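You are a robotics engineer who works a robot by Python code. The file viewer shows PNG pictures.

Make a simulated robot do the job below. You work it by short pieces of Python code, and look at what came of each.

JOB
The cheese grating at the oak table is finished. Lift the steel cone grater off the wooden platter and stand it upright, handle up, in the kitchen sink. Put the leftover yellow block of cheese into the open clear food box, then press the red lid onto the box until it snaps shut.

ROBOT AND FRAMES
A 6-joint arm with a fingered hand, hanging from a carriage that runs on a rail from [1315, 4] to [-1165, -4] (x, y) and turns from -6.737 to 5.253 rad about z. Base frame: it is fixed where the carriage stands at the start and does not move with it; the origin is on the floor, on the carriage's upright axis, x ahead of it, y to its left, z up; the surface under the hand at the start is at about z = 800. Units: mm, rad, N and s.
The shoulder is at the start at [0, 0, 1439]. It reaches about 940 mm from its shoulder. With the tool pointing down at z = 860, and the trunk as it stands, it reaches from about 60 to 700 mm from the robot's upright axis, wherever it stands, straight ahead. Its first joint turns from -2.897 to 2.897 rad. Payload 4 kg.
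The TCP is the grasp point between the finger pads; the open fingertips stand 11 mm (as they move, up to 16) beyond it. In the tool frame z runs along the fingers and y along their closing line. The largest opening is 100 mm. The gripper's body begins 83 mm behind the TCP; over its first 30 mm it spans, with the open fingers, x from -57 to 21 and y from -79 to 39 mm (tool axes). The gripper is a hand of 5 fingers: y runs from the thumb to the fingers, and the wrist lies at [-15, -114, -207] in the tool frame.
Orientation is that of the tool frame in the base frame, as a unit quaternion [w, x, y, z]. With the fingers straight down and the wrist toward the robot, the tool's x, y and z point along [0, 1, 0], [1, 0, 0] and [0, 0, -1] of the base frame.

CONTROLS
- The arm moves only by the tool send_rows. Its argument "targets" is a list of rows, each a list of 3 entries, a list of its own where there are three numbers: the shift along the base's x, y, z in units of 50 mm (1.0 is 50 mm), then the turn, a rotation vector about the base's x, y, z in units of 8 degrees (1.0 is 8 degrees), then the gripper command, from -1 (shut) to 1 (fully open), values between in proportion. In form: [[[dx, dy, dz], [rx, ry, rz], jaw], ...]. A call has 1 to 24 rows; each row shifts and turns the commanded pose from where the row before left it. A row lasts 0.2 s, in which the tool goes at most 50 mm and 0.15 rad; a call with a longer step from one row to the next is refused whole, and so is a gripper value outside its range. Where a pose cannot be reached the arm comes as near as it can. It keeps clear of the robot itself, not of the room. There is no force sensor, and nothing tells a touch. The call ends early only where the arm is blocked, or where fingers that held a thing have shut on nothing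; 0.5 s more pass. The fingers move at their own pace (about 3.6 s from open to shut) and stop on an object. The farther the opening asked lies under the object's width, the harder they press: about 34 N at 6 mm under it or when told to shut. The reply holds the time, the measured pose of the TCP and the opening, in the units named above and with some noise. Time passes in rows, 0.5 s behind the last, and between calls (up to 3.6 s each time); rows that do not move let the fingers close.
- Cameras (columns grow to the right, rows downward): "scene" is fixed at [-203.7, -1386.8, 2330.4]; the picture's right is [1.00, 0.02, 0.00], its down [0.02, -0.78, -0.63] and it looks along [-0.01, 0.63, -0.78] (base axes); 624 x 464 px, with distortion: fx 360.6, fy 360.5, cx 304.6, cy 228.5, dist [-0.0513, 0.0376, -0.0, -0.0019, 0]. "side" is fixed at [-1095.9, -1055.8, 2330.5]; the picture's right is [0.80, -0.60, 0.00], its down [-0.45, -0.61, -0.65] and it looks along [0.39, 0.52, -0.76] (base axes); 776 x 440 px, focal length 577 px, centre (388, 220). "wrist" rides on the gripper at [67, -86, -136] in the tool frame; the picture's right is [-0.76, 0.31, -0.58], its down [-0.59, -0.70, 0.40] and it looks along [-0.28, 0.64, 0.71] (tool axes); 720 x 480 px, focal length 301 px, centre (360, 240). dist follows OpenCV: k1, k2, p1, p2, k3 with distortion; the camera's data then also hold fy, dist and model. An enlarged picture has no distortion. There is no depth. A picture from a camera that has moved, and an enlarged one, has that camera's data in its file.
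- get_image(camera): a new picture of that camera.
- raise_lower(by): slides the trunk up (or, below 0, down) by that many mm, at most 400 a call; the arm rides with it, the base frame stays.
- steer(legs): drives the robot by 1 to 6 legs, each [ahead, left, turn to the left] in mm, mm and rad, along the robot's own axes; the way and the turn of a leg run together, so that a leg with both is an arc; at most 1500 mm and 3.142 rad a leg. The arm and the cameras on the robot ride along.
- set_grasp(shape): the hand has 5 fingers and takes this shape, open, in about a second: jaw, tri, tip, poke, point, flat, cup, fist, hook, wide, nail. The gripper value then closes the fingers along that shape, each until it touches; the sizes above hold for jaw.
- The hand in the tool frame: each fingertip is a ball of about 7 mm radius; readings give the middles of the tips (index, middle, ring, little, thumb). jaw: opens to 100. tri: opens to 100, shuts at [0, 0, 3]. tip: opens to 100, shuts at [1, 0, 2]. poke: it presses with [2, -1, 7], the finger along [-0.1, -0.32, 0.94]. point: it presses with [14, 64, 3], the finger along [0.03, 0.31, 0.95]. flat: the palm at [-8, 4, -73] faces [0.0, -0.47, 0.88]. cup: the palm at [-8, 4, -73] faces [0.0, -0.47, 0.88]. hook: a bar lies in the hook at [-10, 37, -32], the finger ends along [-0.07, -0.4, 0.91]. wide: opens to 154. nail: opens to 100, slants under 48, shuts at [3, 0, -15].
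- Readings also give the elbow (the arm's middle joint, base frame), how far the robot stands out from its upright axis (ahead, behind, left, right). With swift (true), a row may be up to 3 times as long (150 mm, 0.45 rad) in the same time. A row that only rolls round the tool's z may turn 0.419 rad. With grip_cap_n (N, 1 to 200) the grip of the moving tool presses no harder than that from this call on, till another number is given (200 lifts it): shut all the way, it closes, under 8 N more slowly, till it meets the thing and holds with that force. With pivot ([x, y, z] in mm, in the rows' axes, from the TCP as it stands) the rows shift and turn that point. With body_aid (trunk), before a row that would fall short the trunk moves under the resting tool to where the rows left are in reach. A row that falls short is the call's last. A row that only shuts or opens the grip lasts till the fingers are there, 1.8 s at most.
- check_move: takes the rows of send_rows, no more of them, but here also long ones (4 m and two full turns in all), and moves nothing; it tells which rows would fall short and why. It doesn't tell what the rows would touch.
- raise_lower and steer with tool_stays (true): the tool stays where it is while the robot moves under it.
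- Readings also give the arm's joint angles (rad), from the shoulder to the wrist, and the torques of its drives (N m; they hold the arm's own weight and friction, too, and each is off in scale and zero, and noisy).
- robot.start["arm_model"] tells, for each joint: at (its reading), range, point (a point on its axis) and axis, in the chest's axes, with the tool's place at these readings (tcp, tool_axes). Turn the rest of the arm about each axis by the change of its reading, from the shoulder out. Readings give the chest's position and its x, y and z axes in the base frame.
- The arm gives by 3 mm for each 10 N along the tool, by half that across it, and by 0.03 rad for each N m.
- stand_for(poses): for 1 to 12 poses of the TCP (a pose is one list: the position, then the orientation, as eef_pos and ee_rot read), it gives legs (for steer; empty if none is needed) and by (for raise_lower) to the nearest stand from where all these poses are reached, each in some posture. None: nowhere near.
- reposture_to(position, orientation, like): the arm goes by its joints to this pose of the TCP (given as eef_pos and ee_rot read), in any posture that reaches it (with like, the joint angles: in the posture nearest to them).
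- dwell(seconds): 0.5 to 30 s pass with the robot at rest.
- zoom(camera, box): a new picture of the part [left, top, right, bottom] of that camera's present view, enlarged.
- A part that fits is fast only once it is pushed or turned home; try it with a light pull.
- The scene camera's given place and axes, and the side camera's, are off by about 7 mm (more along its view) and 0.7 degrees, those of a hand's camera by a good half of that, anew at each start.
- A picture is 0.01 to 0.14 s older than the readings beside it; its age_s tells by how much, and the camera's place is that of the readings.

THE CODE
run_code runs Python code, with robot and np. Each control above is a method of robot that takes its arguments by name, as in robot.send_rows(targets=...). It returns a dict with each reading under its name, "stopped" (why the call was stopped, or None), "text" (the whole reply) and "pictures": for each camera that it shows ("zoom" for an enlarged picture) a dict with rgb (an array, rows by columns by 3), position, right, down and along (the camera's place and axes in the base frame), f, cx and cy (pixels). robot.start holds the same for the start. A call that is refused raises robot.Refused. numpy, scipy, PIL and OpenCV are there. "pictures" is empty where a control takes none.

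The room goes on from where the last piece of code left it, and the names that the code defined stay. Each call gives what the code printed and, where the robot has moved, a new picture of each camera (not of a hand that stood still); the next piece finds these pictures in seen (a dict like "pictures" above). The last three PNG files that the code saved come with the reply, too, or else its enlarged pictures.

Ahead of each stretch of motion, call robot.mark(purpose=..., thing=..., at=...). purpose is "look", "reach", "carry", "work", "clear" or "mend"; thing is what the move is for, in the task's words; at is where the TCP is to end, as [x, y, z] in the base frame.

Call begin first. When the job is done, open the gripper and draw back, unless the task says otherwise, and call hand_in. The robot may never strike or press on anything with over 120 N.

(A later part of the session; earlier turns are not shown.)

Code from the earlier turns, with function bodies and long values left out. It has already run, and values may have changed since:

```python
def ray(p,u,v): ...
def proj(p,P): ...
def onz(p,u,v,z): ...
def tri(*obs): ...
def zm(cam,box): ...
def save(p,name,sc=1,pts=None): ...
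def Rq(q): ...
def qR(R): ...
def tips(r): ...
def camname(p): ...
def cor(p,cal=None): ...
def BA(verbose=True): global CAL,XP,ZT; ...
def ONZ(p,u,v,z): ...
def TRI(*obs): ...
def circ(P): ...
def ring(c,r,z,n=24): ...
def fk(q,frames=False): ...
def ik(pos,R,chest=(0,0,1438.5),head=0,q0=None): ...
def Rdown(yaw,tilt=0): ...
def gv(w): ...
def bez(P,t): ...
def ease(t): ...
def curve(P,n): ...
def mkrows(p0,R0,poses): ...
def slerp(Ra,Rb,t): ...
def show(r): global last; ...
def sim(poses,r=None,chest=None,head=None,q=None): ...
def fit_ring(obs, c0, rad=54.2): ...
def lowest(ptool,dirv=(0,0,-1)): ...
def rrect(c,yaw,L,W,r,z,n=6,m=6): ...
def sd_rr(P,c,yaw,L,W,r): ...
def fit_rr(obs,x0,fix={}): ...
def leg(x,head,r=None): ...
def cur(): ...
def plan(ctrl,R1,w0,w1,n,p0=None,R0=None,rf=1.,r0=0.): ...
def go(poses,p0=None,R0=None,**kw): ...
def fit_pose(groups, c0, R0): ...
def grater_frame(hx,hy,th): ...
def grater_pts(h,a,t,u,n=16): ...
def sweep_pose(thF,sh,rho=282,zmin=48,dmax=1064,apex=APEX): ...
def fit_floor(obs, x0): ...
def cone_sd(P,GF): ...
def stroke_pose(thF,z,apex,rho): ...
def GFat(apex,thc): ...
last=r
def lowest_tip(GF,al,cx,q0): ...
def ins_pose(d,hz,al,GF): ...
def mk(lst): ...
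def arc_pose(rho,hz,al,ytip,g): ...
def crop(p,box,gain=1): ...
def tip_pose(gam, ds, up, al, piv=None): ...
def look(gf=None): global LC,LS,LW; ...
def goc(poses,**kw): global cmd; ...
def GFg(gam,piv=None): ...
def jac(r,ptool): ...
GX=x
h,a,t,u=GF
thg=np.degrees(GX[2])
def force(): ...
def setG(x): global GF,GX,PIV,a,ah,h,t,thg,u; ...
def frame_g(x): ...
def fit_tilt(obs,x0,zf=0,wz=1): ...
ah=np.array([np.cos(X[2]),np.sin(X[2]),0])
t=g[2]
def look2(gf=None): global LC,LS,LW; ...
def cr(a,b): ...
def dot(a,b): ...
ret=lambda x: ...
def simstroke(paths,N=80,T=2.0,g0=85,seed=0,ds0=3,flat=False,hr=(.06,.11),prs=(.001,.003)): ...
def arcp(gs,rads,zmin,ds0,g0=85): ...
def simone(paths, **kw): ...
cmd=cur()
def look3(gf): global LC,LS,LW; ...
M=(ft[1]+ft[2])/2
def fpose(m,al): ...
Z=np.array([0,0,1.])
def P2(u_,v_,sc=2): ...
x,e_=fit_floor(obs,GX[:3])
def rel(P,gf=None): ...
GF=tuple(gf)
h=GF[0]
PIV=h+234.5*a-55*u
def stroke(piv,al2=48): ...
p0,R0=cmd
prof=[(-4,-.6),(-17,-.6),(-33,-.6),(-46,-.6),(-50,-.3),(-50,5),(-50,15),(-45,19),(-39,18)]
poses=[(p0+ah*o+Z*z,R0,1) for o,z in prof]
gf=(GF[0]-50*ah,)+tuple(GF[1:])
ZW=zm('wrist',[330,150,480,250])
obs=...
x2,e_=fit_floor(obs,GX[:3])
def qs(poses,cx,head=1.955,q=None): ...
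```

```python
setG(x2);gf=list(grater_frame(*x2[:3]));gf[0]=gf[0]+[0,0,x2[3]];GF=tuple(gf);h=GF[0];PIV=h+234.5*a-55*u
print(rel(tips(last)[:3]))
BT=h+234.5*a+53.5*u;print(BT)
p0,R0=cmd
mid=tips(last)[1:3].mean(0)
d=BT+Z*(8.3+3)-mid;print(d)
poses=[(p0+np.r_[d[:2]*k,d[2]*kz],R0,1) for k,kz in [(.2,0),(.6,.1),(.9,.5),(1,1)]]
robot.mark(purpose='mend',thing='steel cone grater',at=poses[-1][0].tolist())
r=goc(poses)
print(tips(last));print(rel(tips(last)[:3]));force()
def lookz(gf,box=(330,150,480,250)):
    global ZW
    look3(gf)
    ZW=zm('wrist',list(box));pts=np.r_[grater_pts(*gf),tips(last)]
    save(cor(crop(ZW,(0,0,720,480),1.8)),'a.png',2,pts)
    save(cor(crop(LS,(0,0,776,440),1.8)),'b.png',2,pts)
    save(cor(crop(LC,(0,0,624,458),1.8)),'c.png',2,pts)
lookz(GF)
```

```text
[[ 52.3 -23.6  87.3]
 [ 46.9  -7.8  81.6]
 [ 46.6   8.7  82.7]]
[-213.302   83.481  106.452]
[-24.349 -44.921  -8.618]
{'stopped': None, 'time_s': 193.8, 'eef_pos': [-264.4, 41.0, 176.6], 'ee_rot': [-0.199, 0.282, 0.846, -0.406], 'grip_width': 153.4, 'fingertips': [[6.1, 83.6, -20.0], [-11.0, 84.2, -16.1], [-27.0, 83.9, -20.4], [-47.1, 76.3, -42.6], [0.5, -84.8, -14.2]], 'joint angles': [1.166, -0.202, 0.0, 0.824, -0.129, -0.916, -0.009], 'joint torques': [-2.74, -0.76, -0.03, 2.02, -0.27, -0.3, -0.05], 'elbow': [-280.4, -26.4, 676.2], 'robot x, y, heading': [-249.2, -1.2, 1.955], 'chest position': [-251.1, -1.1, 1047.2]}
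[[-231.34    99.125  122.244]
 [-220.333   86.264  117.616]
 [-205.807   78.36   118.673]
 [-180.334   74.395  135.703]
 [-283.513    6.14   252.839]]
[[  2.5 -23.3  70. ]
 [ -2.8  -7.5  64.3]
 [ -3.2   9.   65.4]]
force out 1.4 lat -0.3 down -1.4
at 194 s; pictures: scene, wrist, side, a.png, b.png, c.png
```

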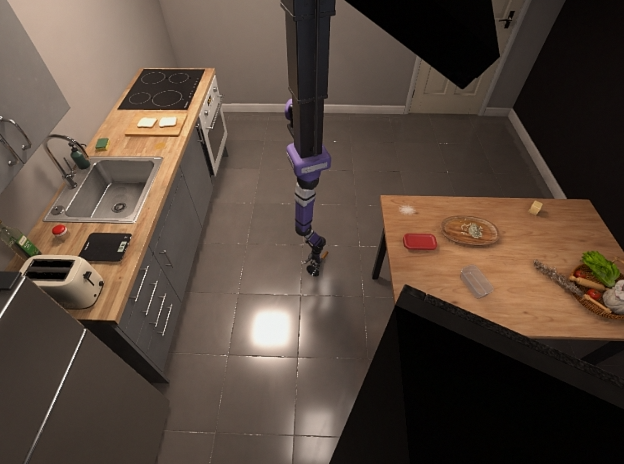

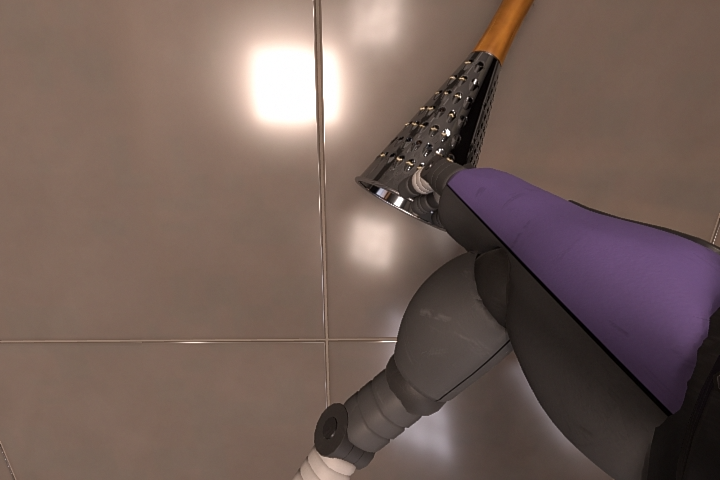

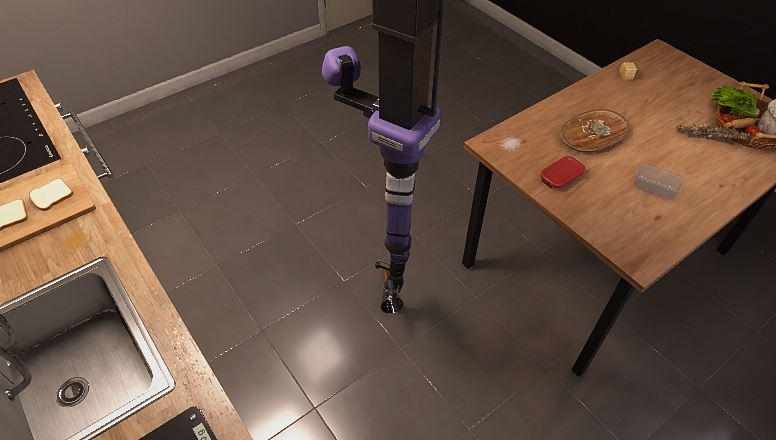

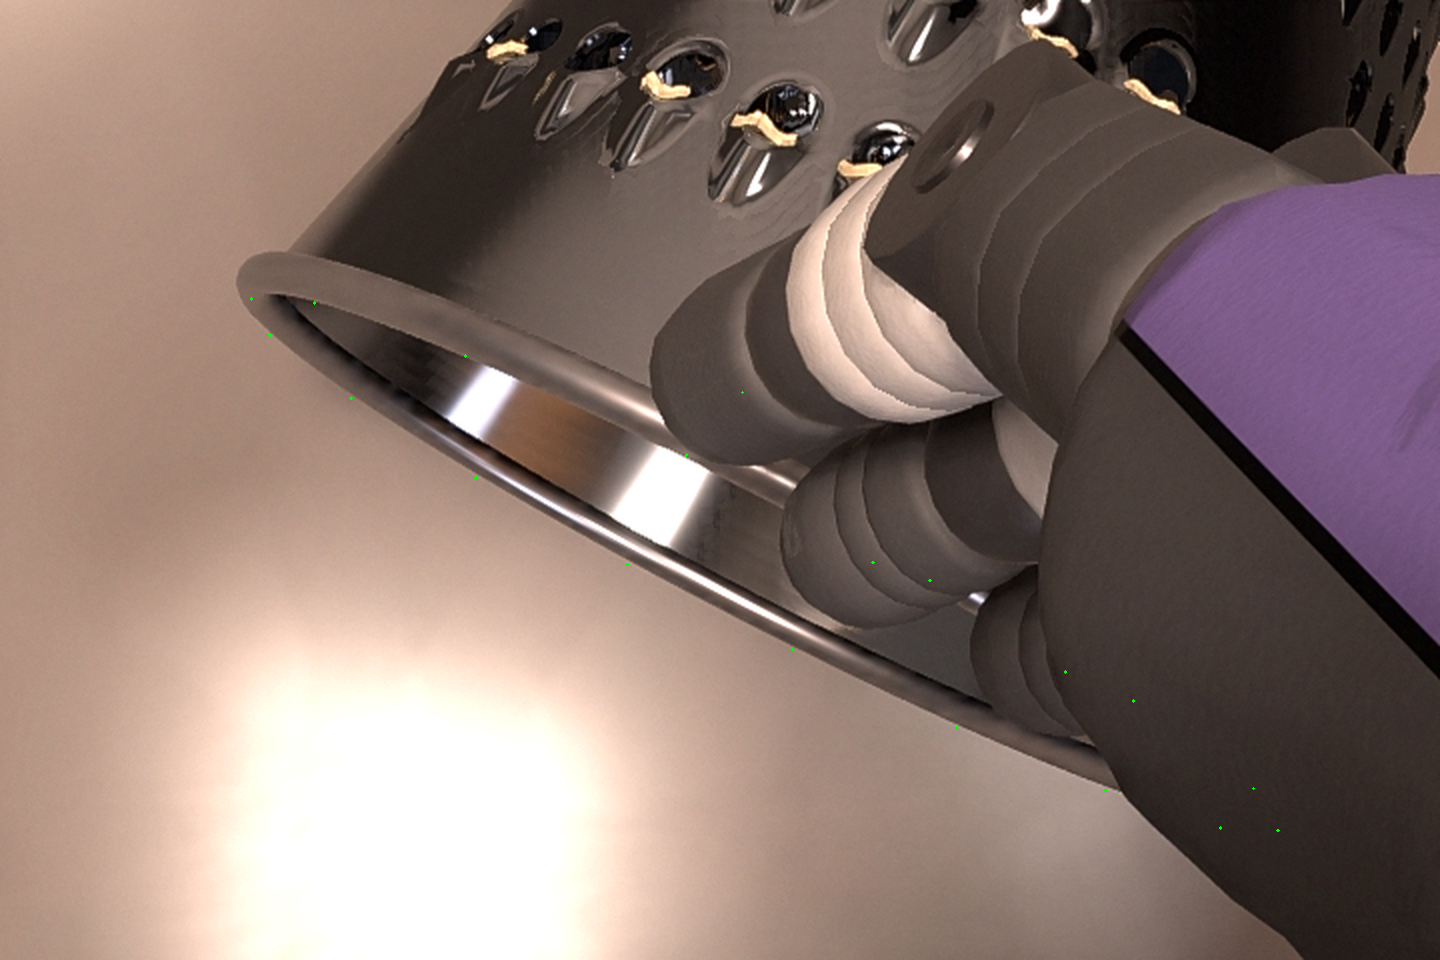

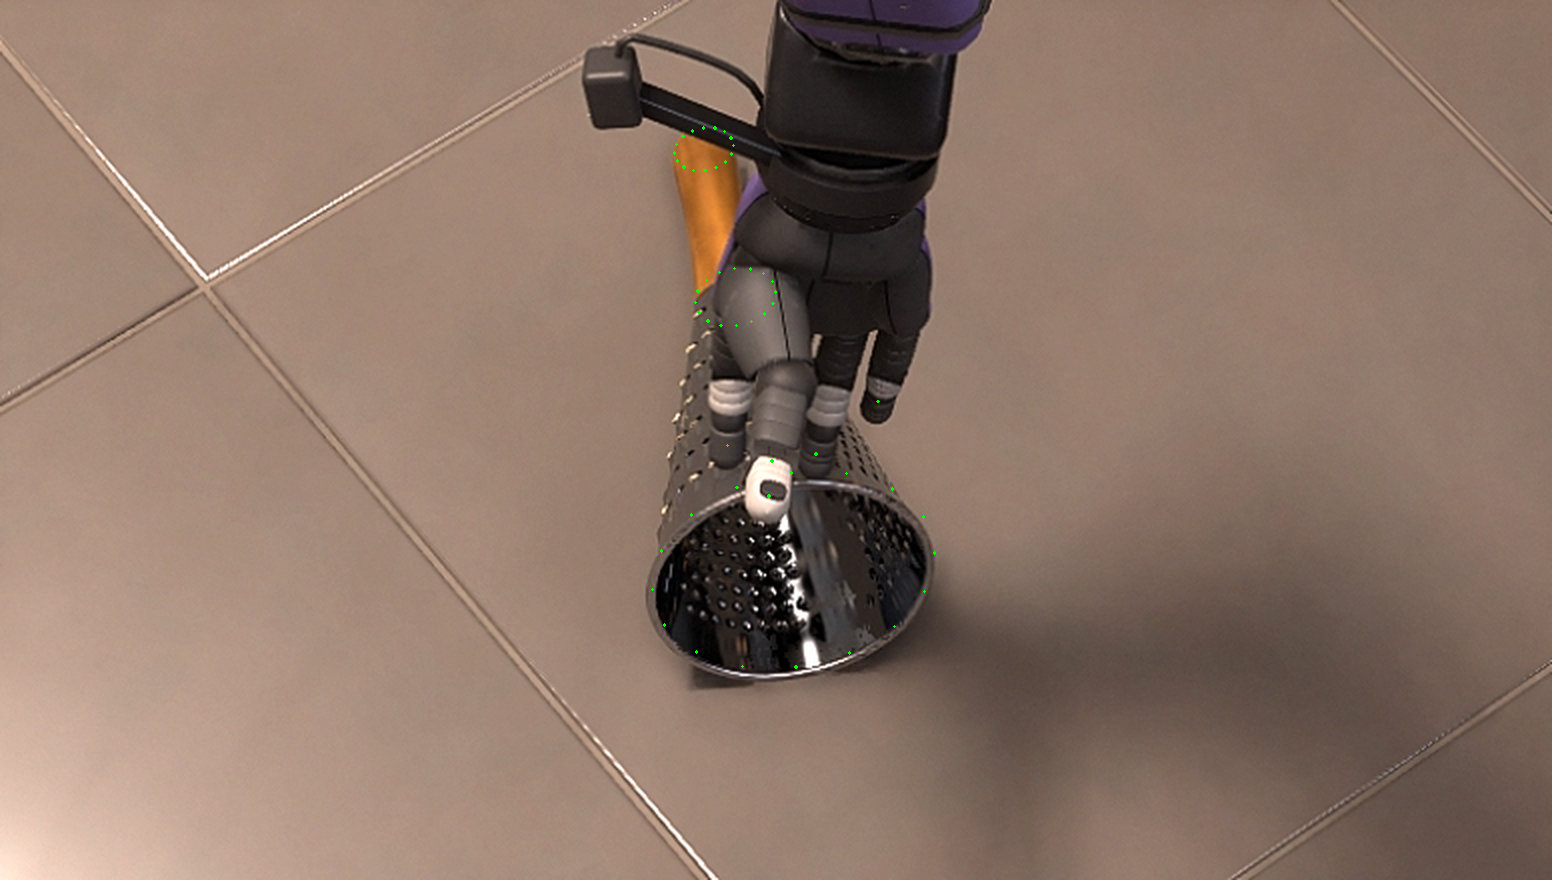

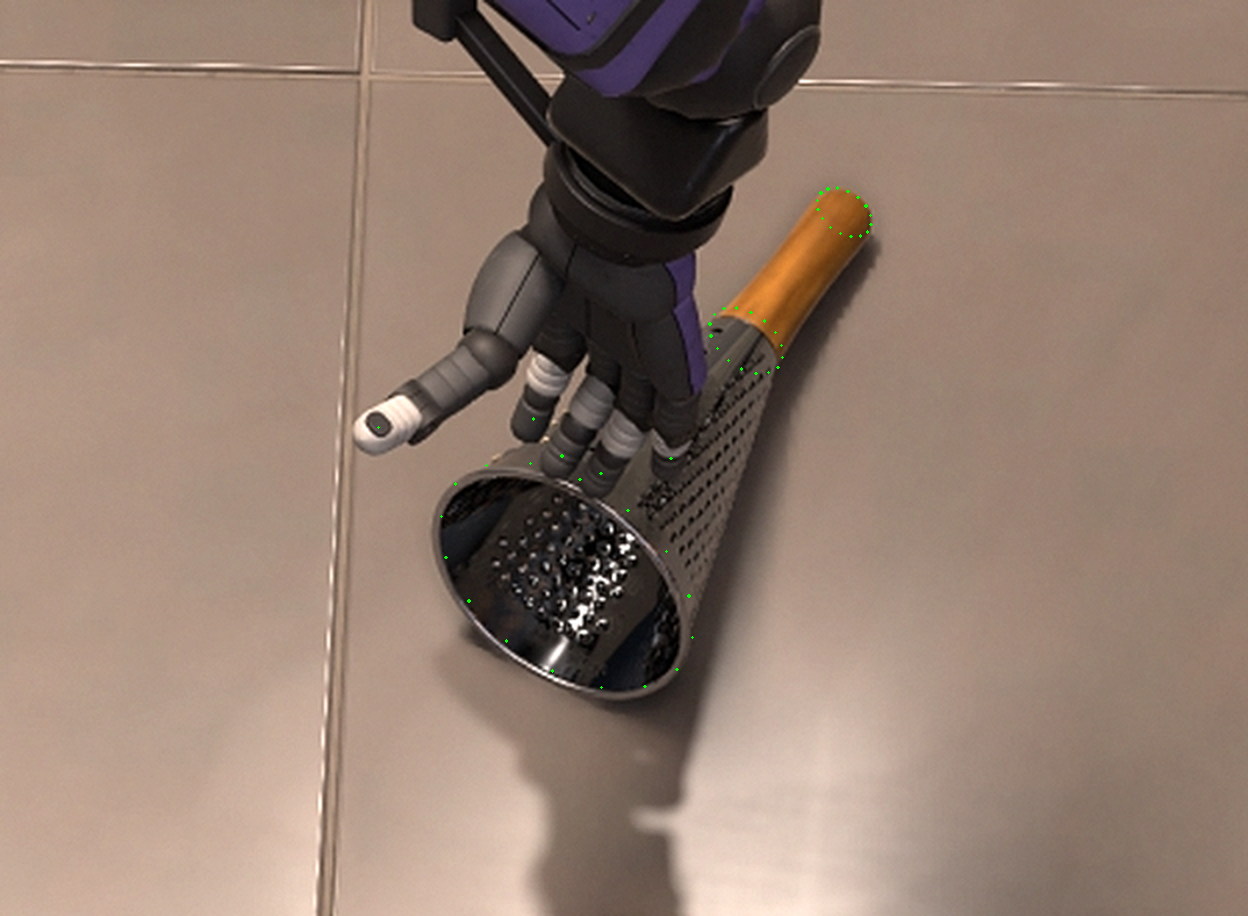

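```python
p0,R0=cmd;P00=p0.copy();TIP0=tips(last)[1:3].mean(0)
prof=[(-1.2,-3.2),(-.7,-6),(1.5,-8),(6,-8.2),(12,-8.0)]
poses=[(p0+ah*o+Z*z,R0,1) for o,z in prof]
robot.mark(purpose='mend',thing='steel cone grater',at=poses[-1][0].tolist())
r=goc(poses)
def st():
    d=tips(last)[1:3].mean(0)-TIP0;c_=cmd[0]-P00
    print('tips out %.1f lat %.1f z %.1f | cmd out %.1f z %.1f'%(d@ah,d@t,d[2],c_@ah,c_[2]));force();print(tips(last)[:3])
st()
lookz(GFg(97))
```

```text
{'stopped': None, 'time_s': 195.3, 'eef_pos': [-265.3, 38.6, 168.8], 'ee_rot': [-0.193, 0.282, 0.854, -0.393], 'grip_width': 153.5, 'fingertips': [[6.1, 83.6, -20.0], [-8.9, 86.1, -17.3], [-27.0, 83.9, -20.4], [-47.1, 76.3, -42.6], [0.5, -84.8, -14.2]], 'joint angles': [1.18, -0.213, 0.0, 0.805, -0.115, -0.855, -0.042], 'joint torques': [-2.1, -5.59, -0.04, -1.07, 0.38, -0.89, 0.08], 'elbow': [-282.0, -33.9, 678.7], 'robot x, y, heading': [-249.2, -1.2, 1.955], 'chest position': [-251.1, -0.2, 1047.4]}
tips out -0.7 lat -0.4 z -5.9 | cmd out 12.0 z -8.0
force out 6.2 lat 0.7 down 5.5
[[-231.386   98.204  116.614]
 [-220.551   88.522  111.38 ]
 [-205.693   77.636  113.054]]
at 195 s; pictures: scene, wrist, side, a.png, b.png, c.png
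```

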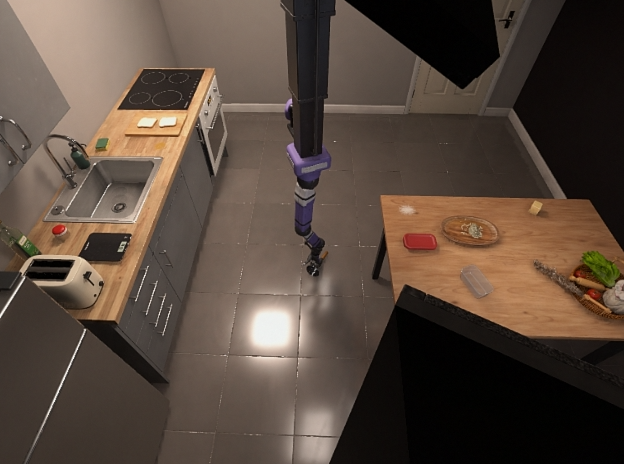

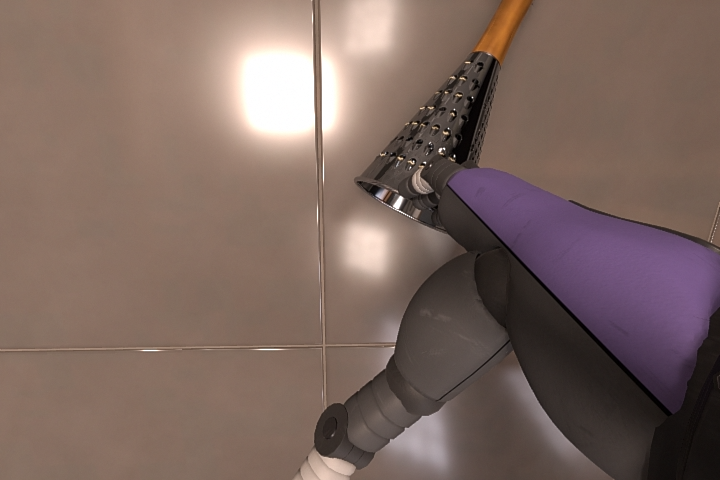

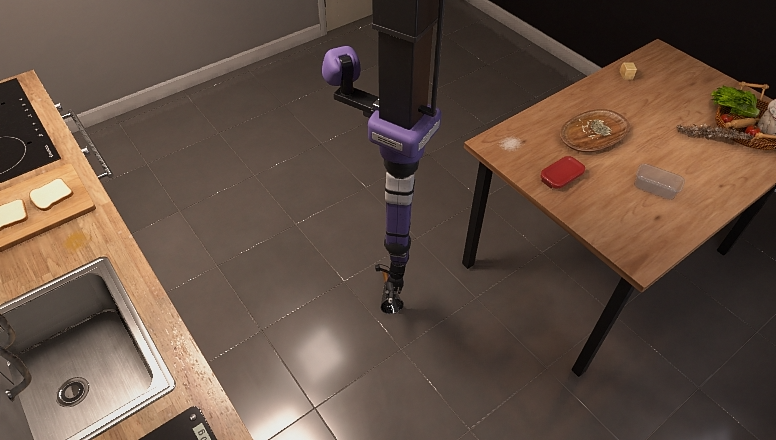

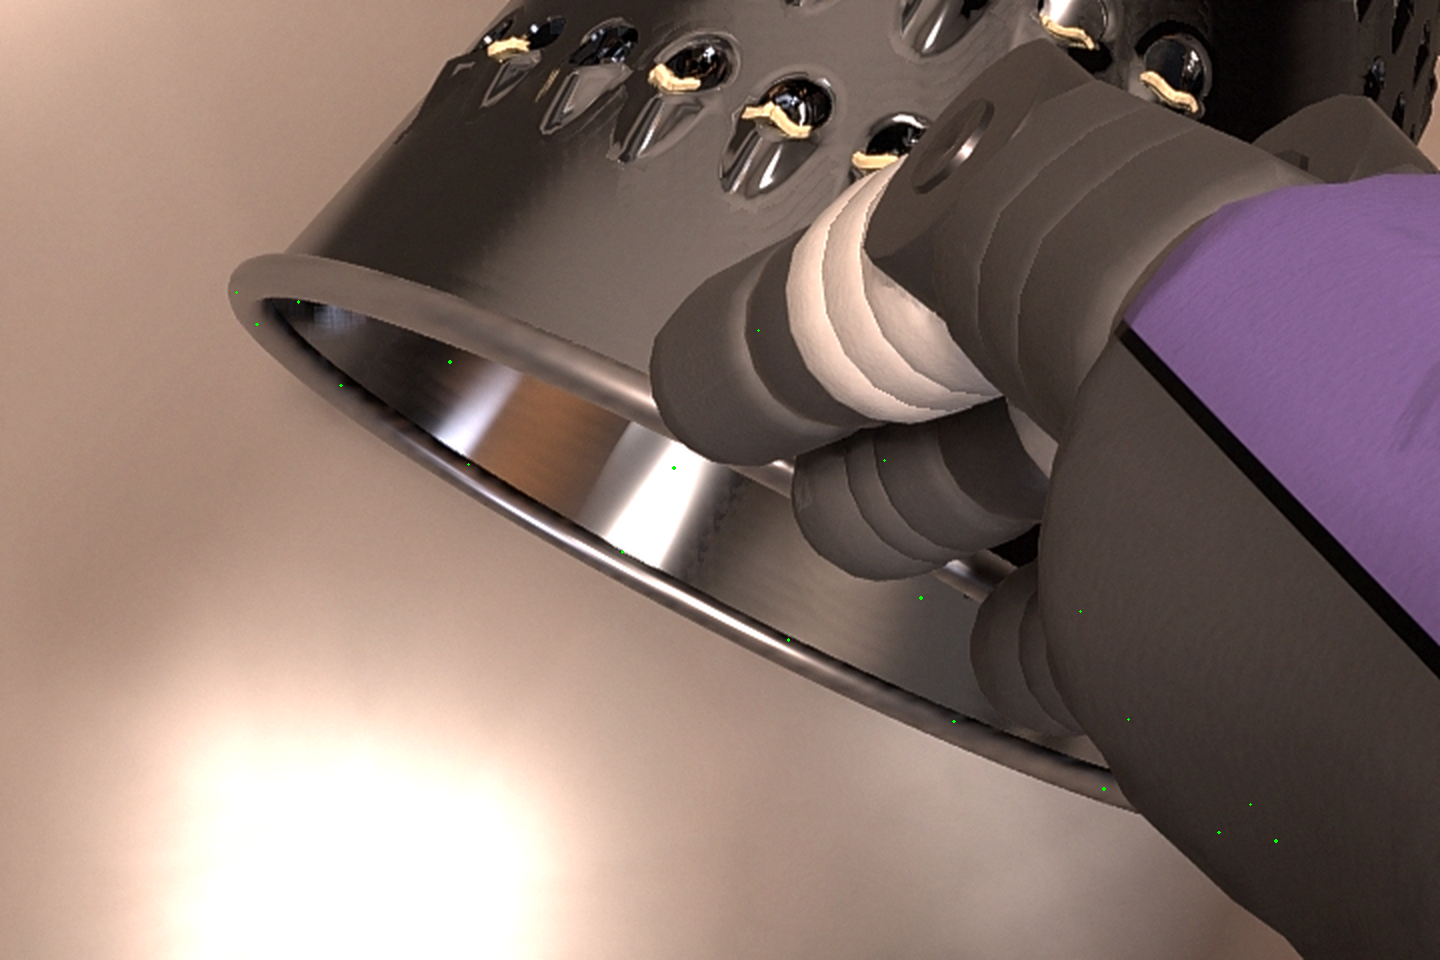

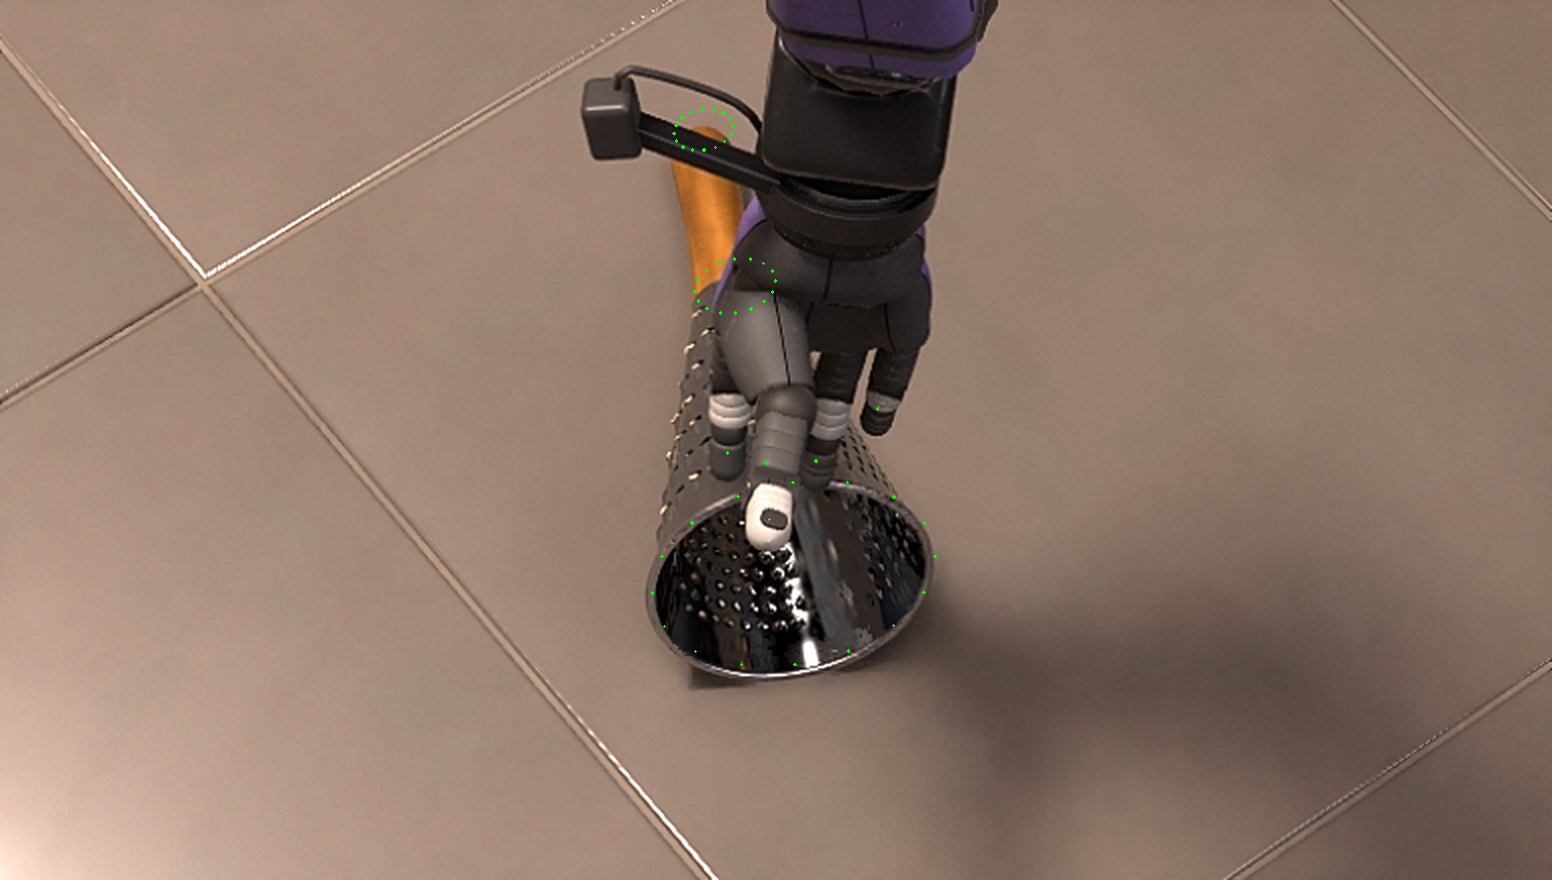

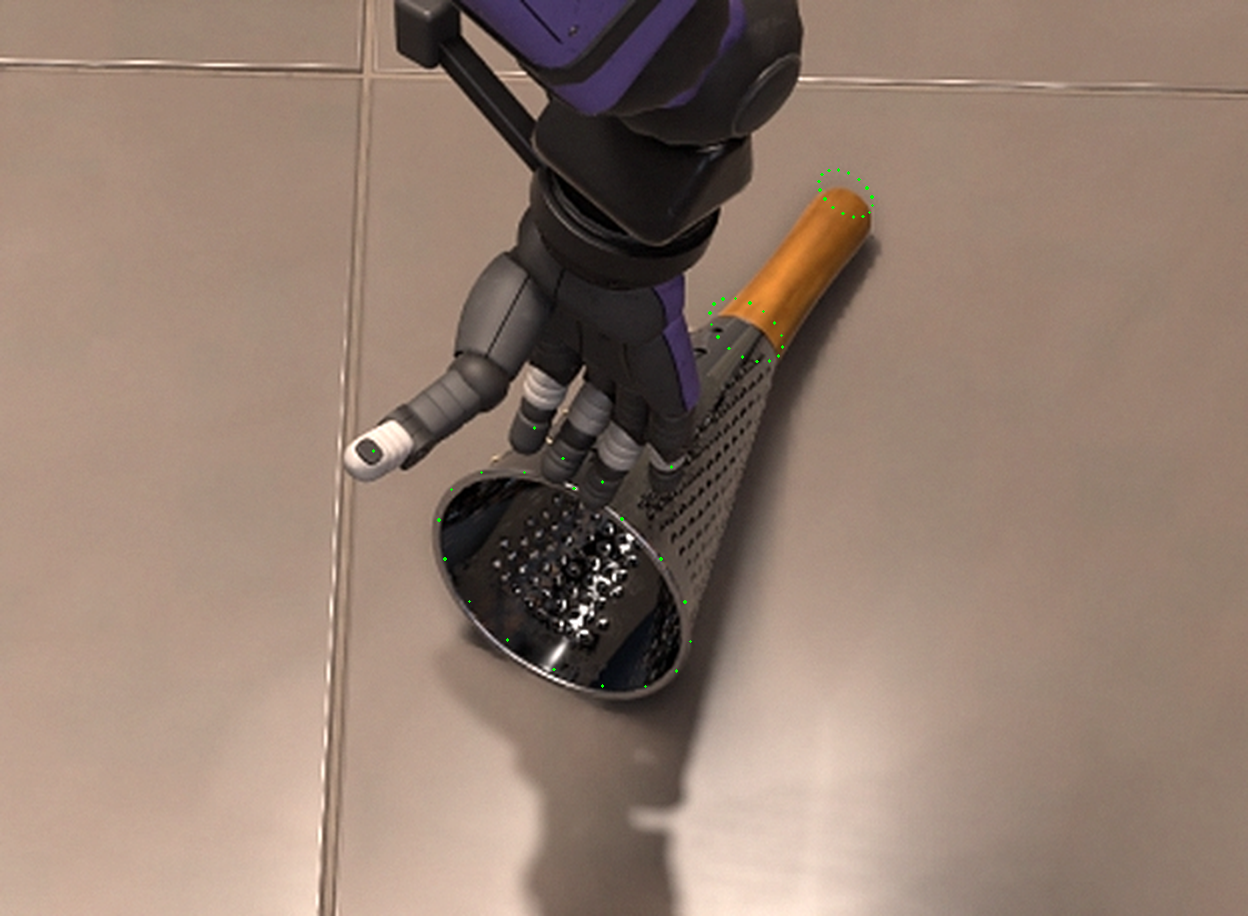

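```python
R0=cmd[1]
prof=[(13.5,-10),(19,-10),(25,-9.6)]
poses=[(P00+ah*o+Z*z,R0,1) for o,z in prof]
robot.mark(purpose='mend',thing='steel cone grater',at=poses[-1][0].tolist())
r=goc(poses)
st()
lookz(GFg(95))
```

```text
{'stopped': None, 'time_s': 196.4, 'eef_pos': [-275.0, 23.5, 167.6], 'ee_rot': [-0.194, 0.283, 0.852, -0.395], 'grip_width': 152.0, 'fingertips': [[6.1, 83.6, -20.0], [-12.8, 77.1, -11.7], [-27.2, 83.5, -19.1], [-47.1, 76.3, -42.6], [0.5, -84.8, -14.2]], 'joint angles': [1.206, -0.241, 0.0, 0.817, -0.103, -0.848, -0.077], 'joint torques': [-2.52, -2.72, -0.15, -0.12, 0.33, -0.11, 0.16], 'elbow': [-290.4, -36.6, 675.9], 'robot x, y, heading': [-249.2, -1.2, 1.955], 'chest position': [-251.2, -0.4, 1046.8]}
tips out 23.6 lat -0.7 z -6.1 | cmd out 25.0 z -9.6
force out 2.9 lat 0.5 down 10.9
[[-241.065   82.755  115.032]
 [-233.357   62.634  113.015]
 [-216.14    61.026  110.995]]
at 196 s; pictures: scene, wrist, side, a.png, b.png, c.png
```

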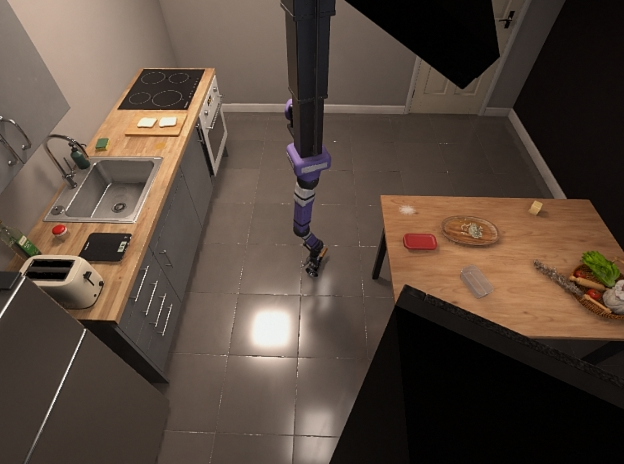

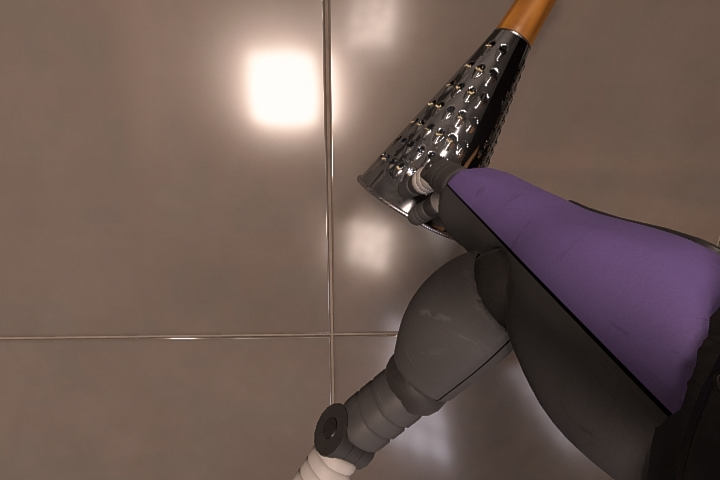

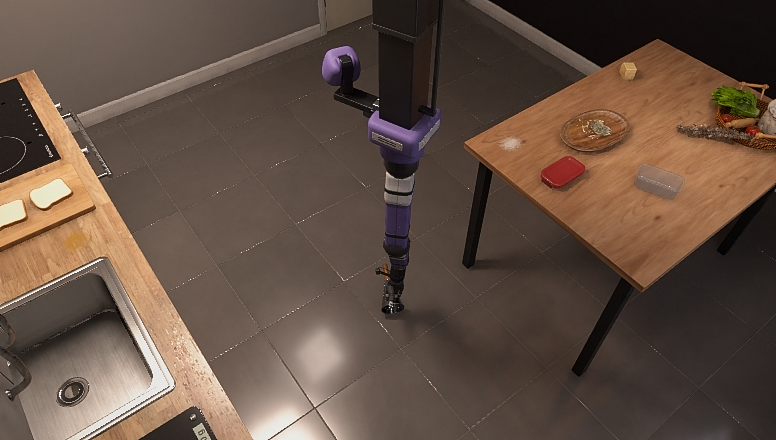

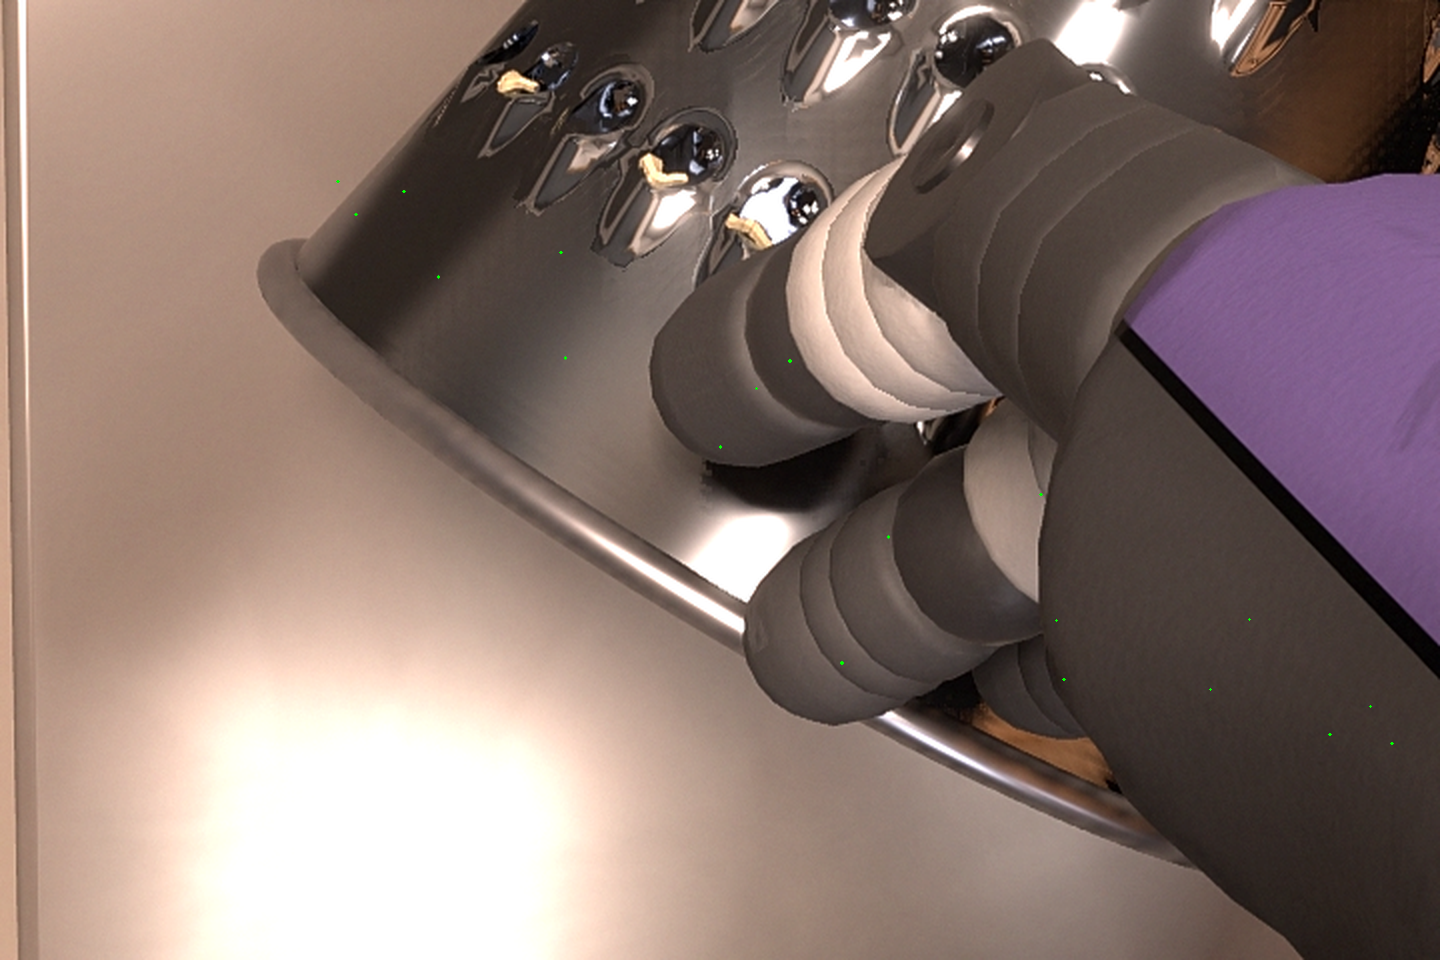

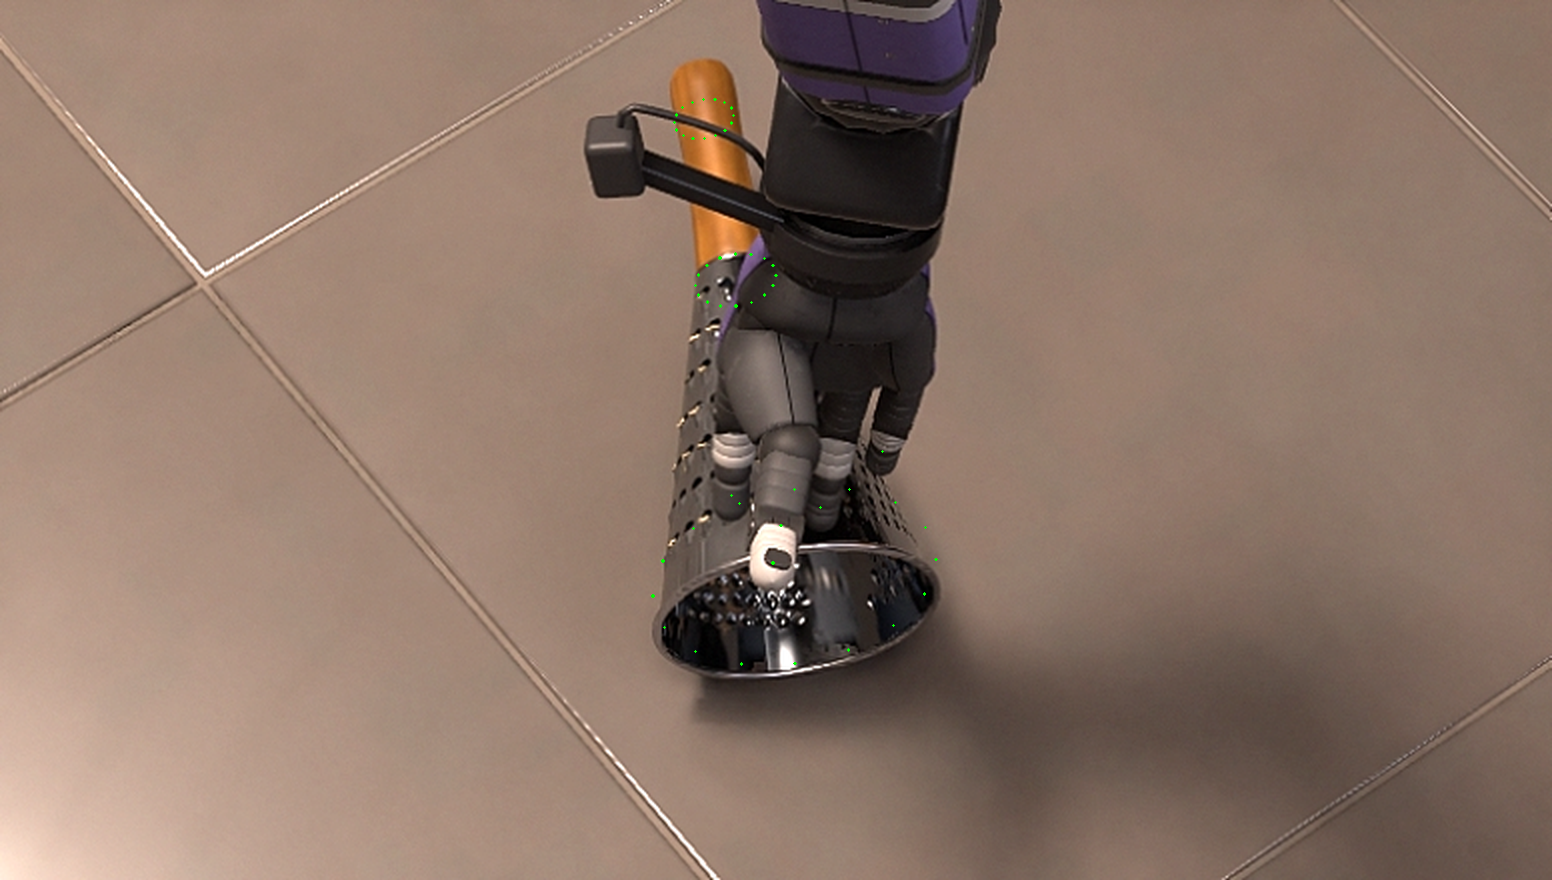

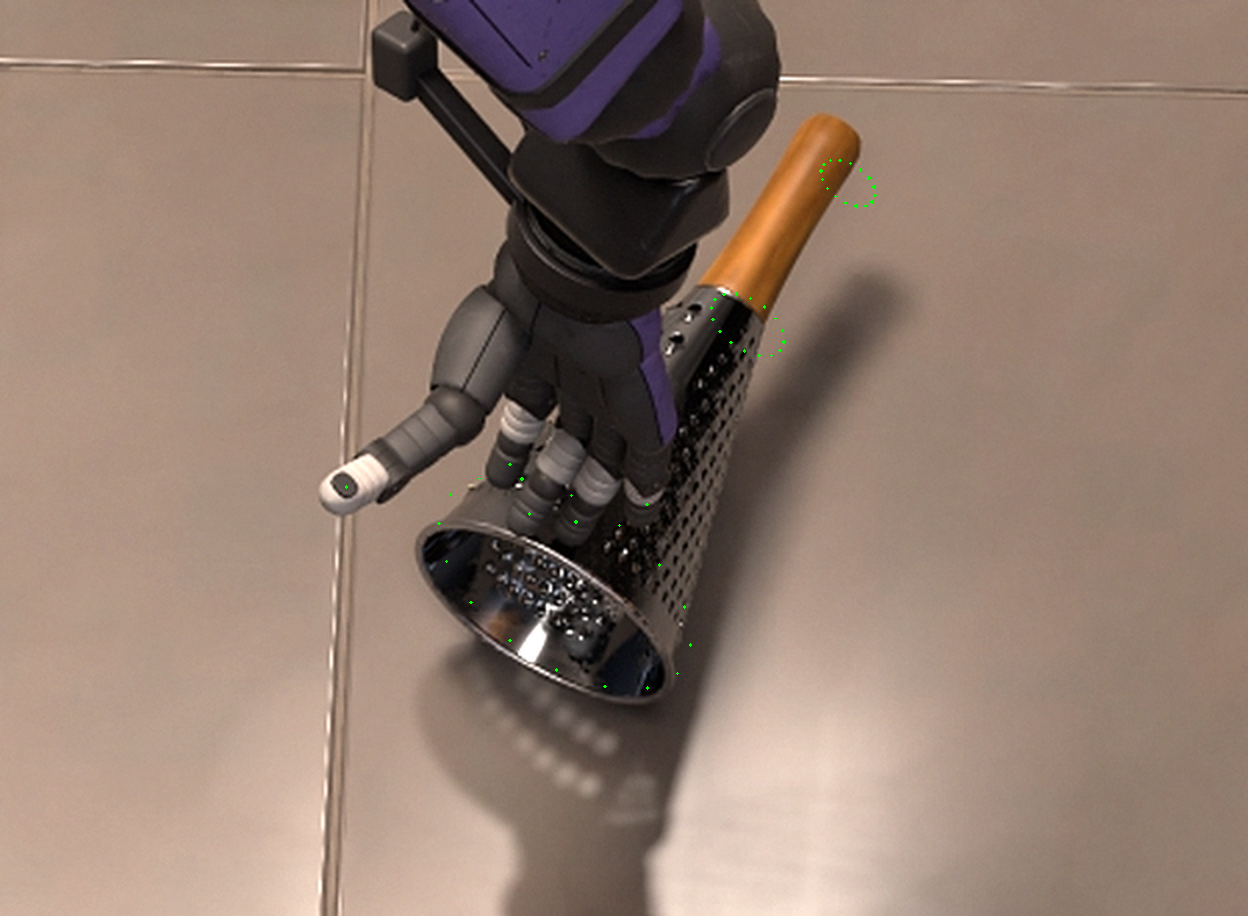

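```python
obs=[(ZW,'rim',*P2(*p)) for p in [(278,270),(400,402),(560,525),(700,605),(960,752),(1150,838)]]
obs+=[(LW,'collar',511,40)]
obs+=[(LS,'rim',*P2(*p)) for p in [(657,630),(770,676),(937,592),(850,546),(700,577),(880,648)]]+[(LS,'end',*P2(701,75))]
obs+=[(LC,'rim',*P2(*p)) for p in [(420,552),(460,524),(671,672),(630,699),(500,652),(600,577)]]+[(LC,'end',*P2(833,135)),(LC,'collar',*P2(734,306))]
xt,e_=fit_tilt(obs,np.r_[PIV[:2],np.radians(thg),85,0]);print(xt,np.degrees(xt[2]),e_,PIV)
gt=frame_g(xt);print(rel(tips(last)[:4],gt))
piv=np.r_[xt[:2],0]
for k in (1,2): 
    d=tips(last)[k]-piv;print(d@ah,d@t,d[2])
mc=cmd[0]+cmd[1].apply(M);d=mc-piv;print('cmd M',d@ah,d@t,d[2])
print((cmd[1]*fpose(mc,53)[1].inv()).as_rotvec(degrees=True))
lookz(gt)
```

```text
[-224.034   66.135   -2.051   84.766   -1.647] -117.49435237007818 1.9 [-222.317   66.516   -0.334]
[[ 17.3 -22.8  60.1]
 [  2.9  -6.7  59.4]
 [  9.2   9.4  56.8]
 [ 19.9  33.8  73.8]]
7.465757779505013 -6.589820421676847 113.01536491626103
0.8069296592637735 9.368137794292435 110.99457852416936
cmd M 5.548695764783405 0.8643346447408465 107.68300356470556
[ 0.    0.   -0.53]
at 196 s; pictures: a.png, b.png, c.png
```

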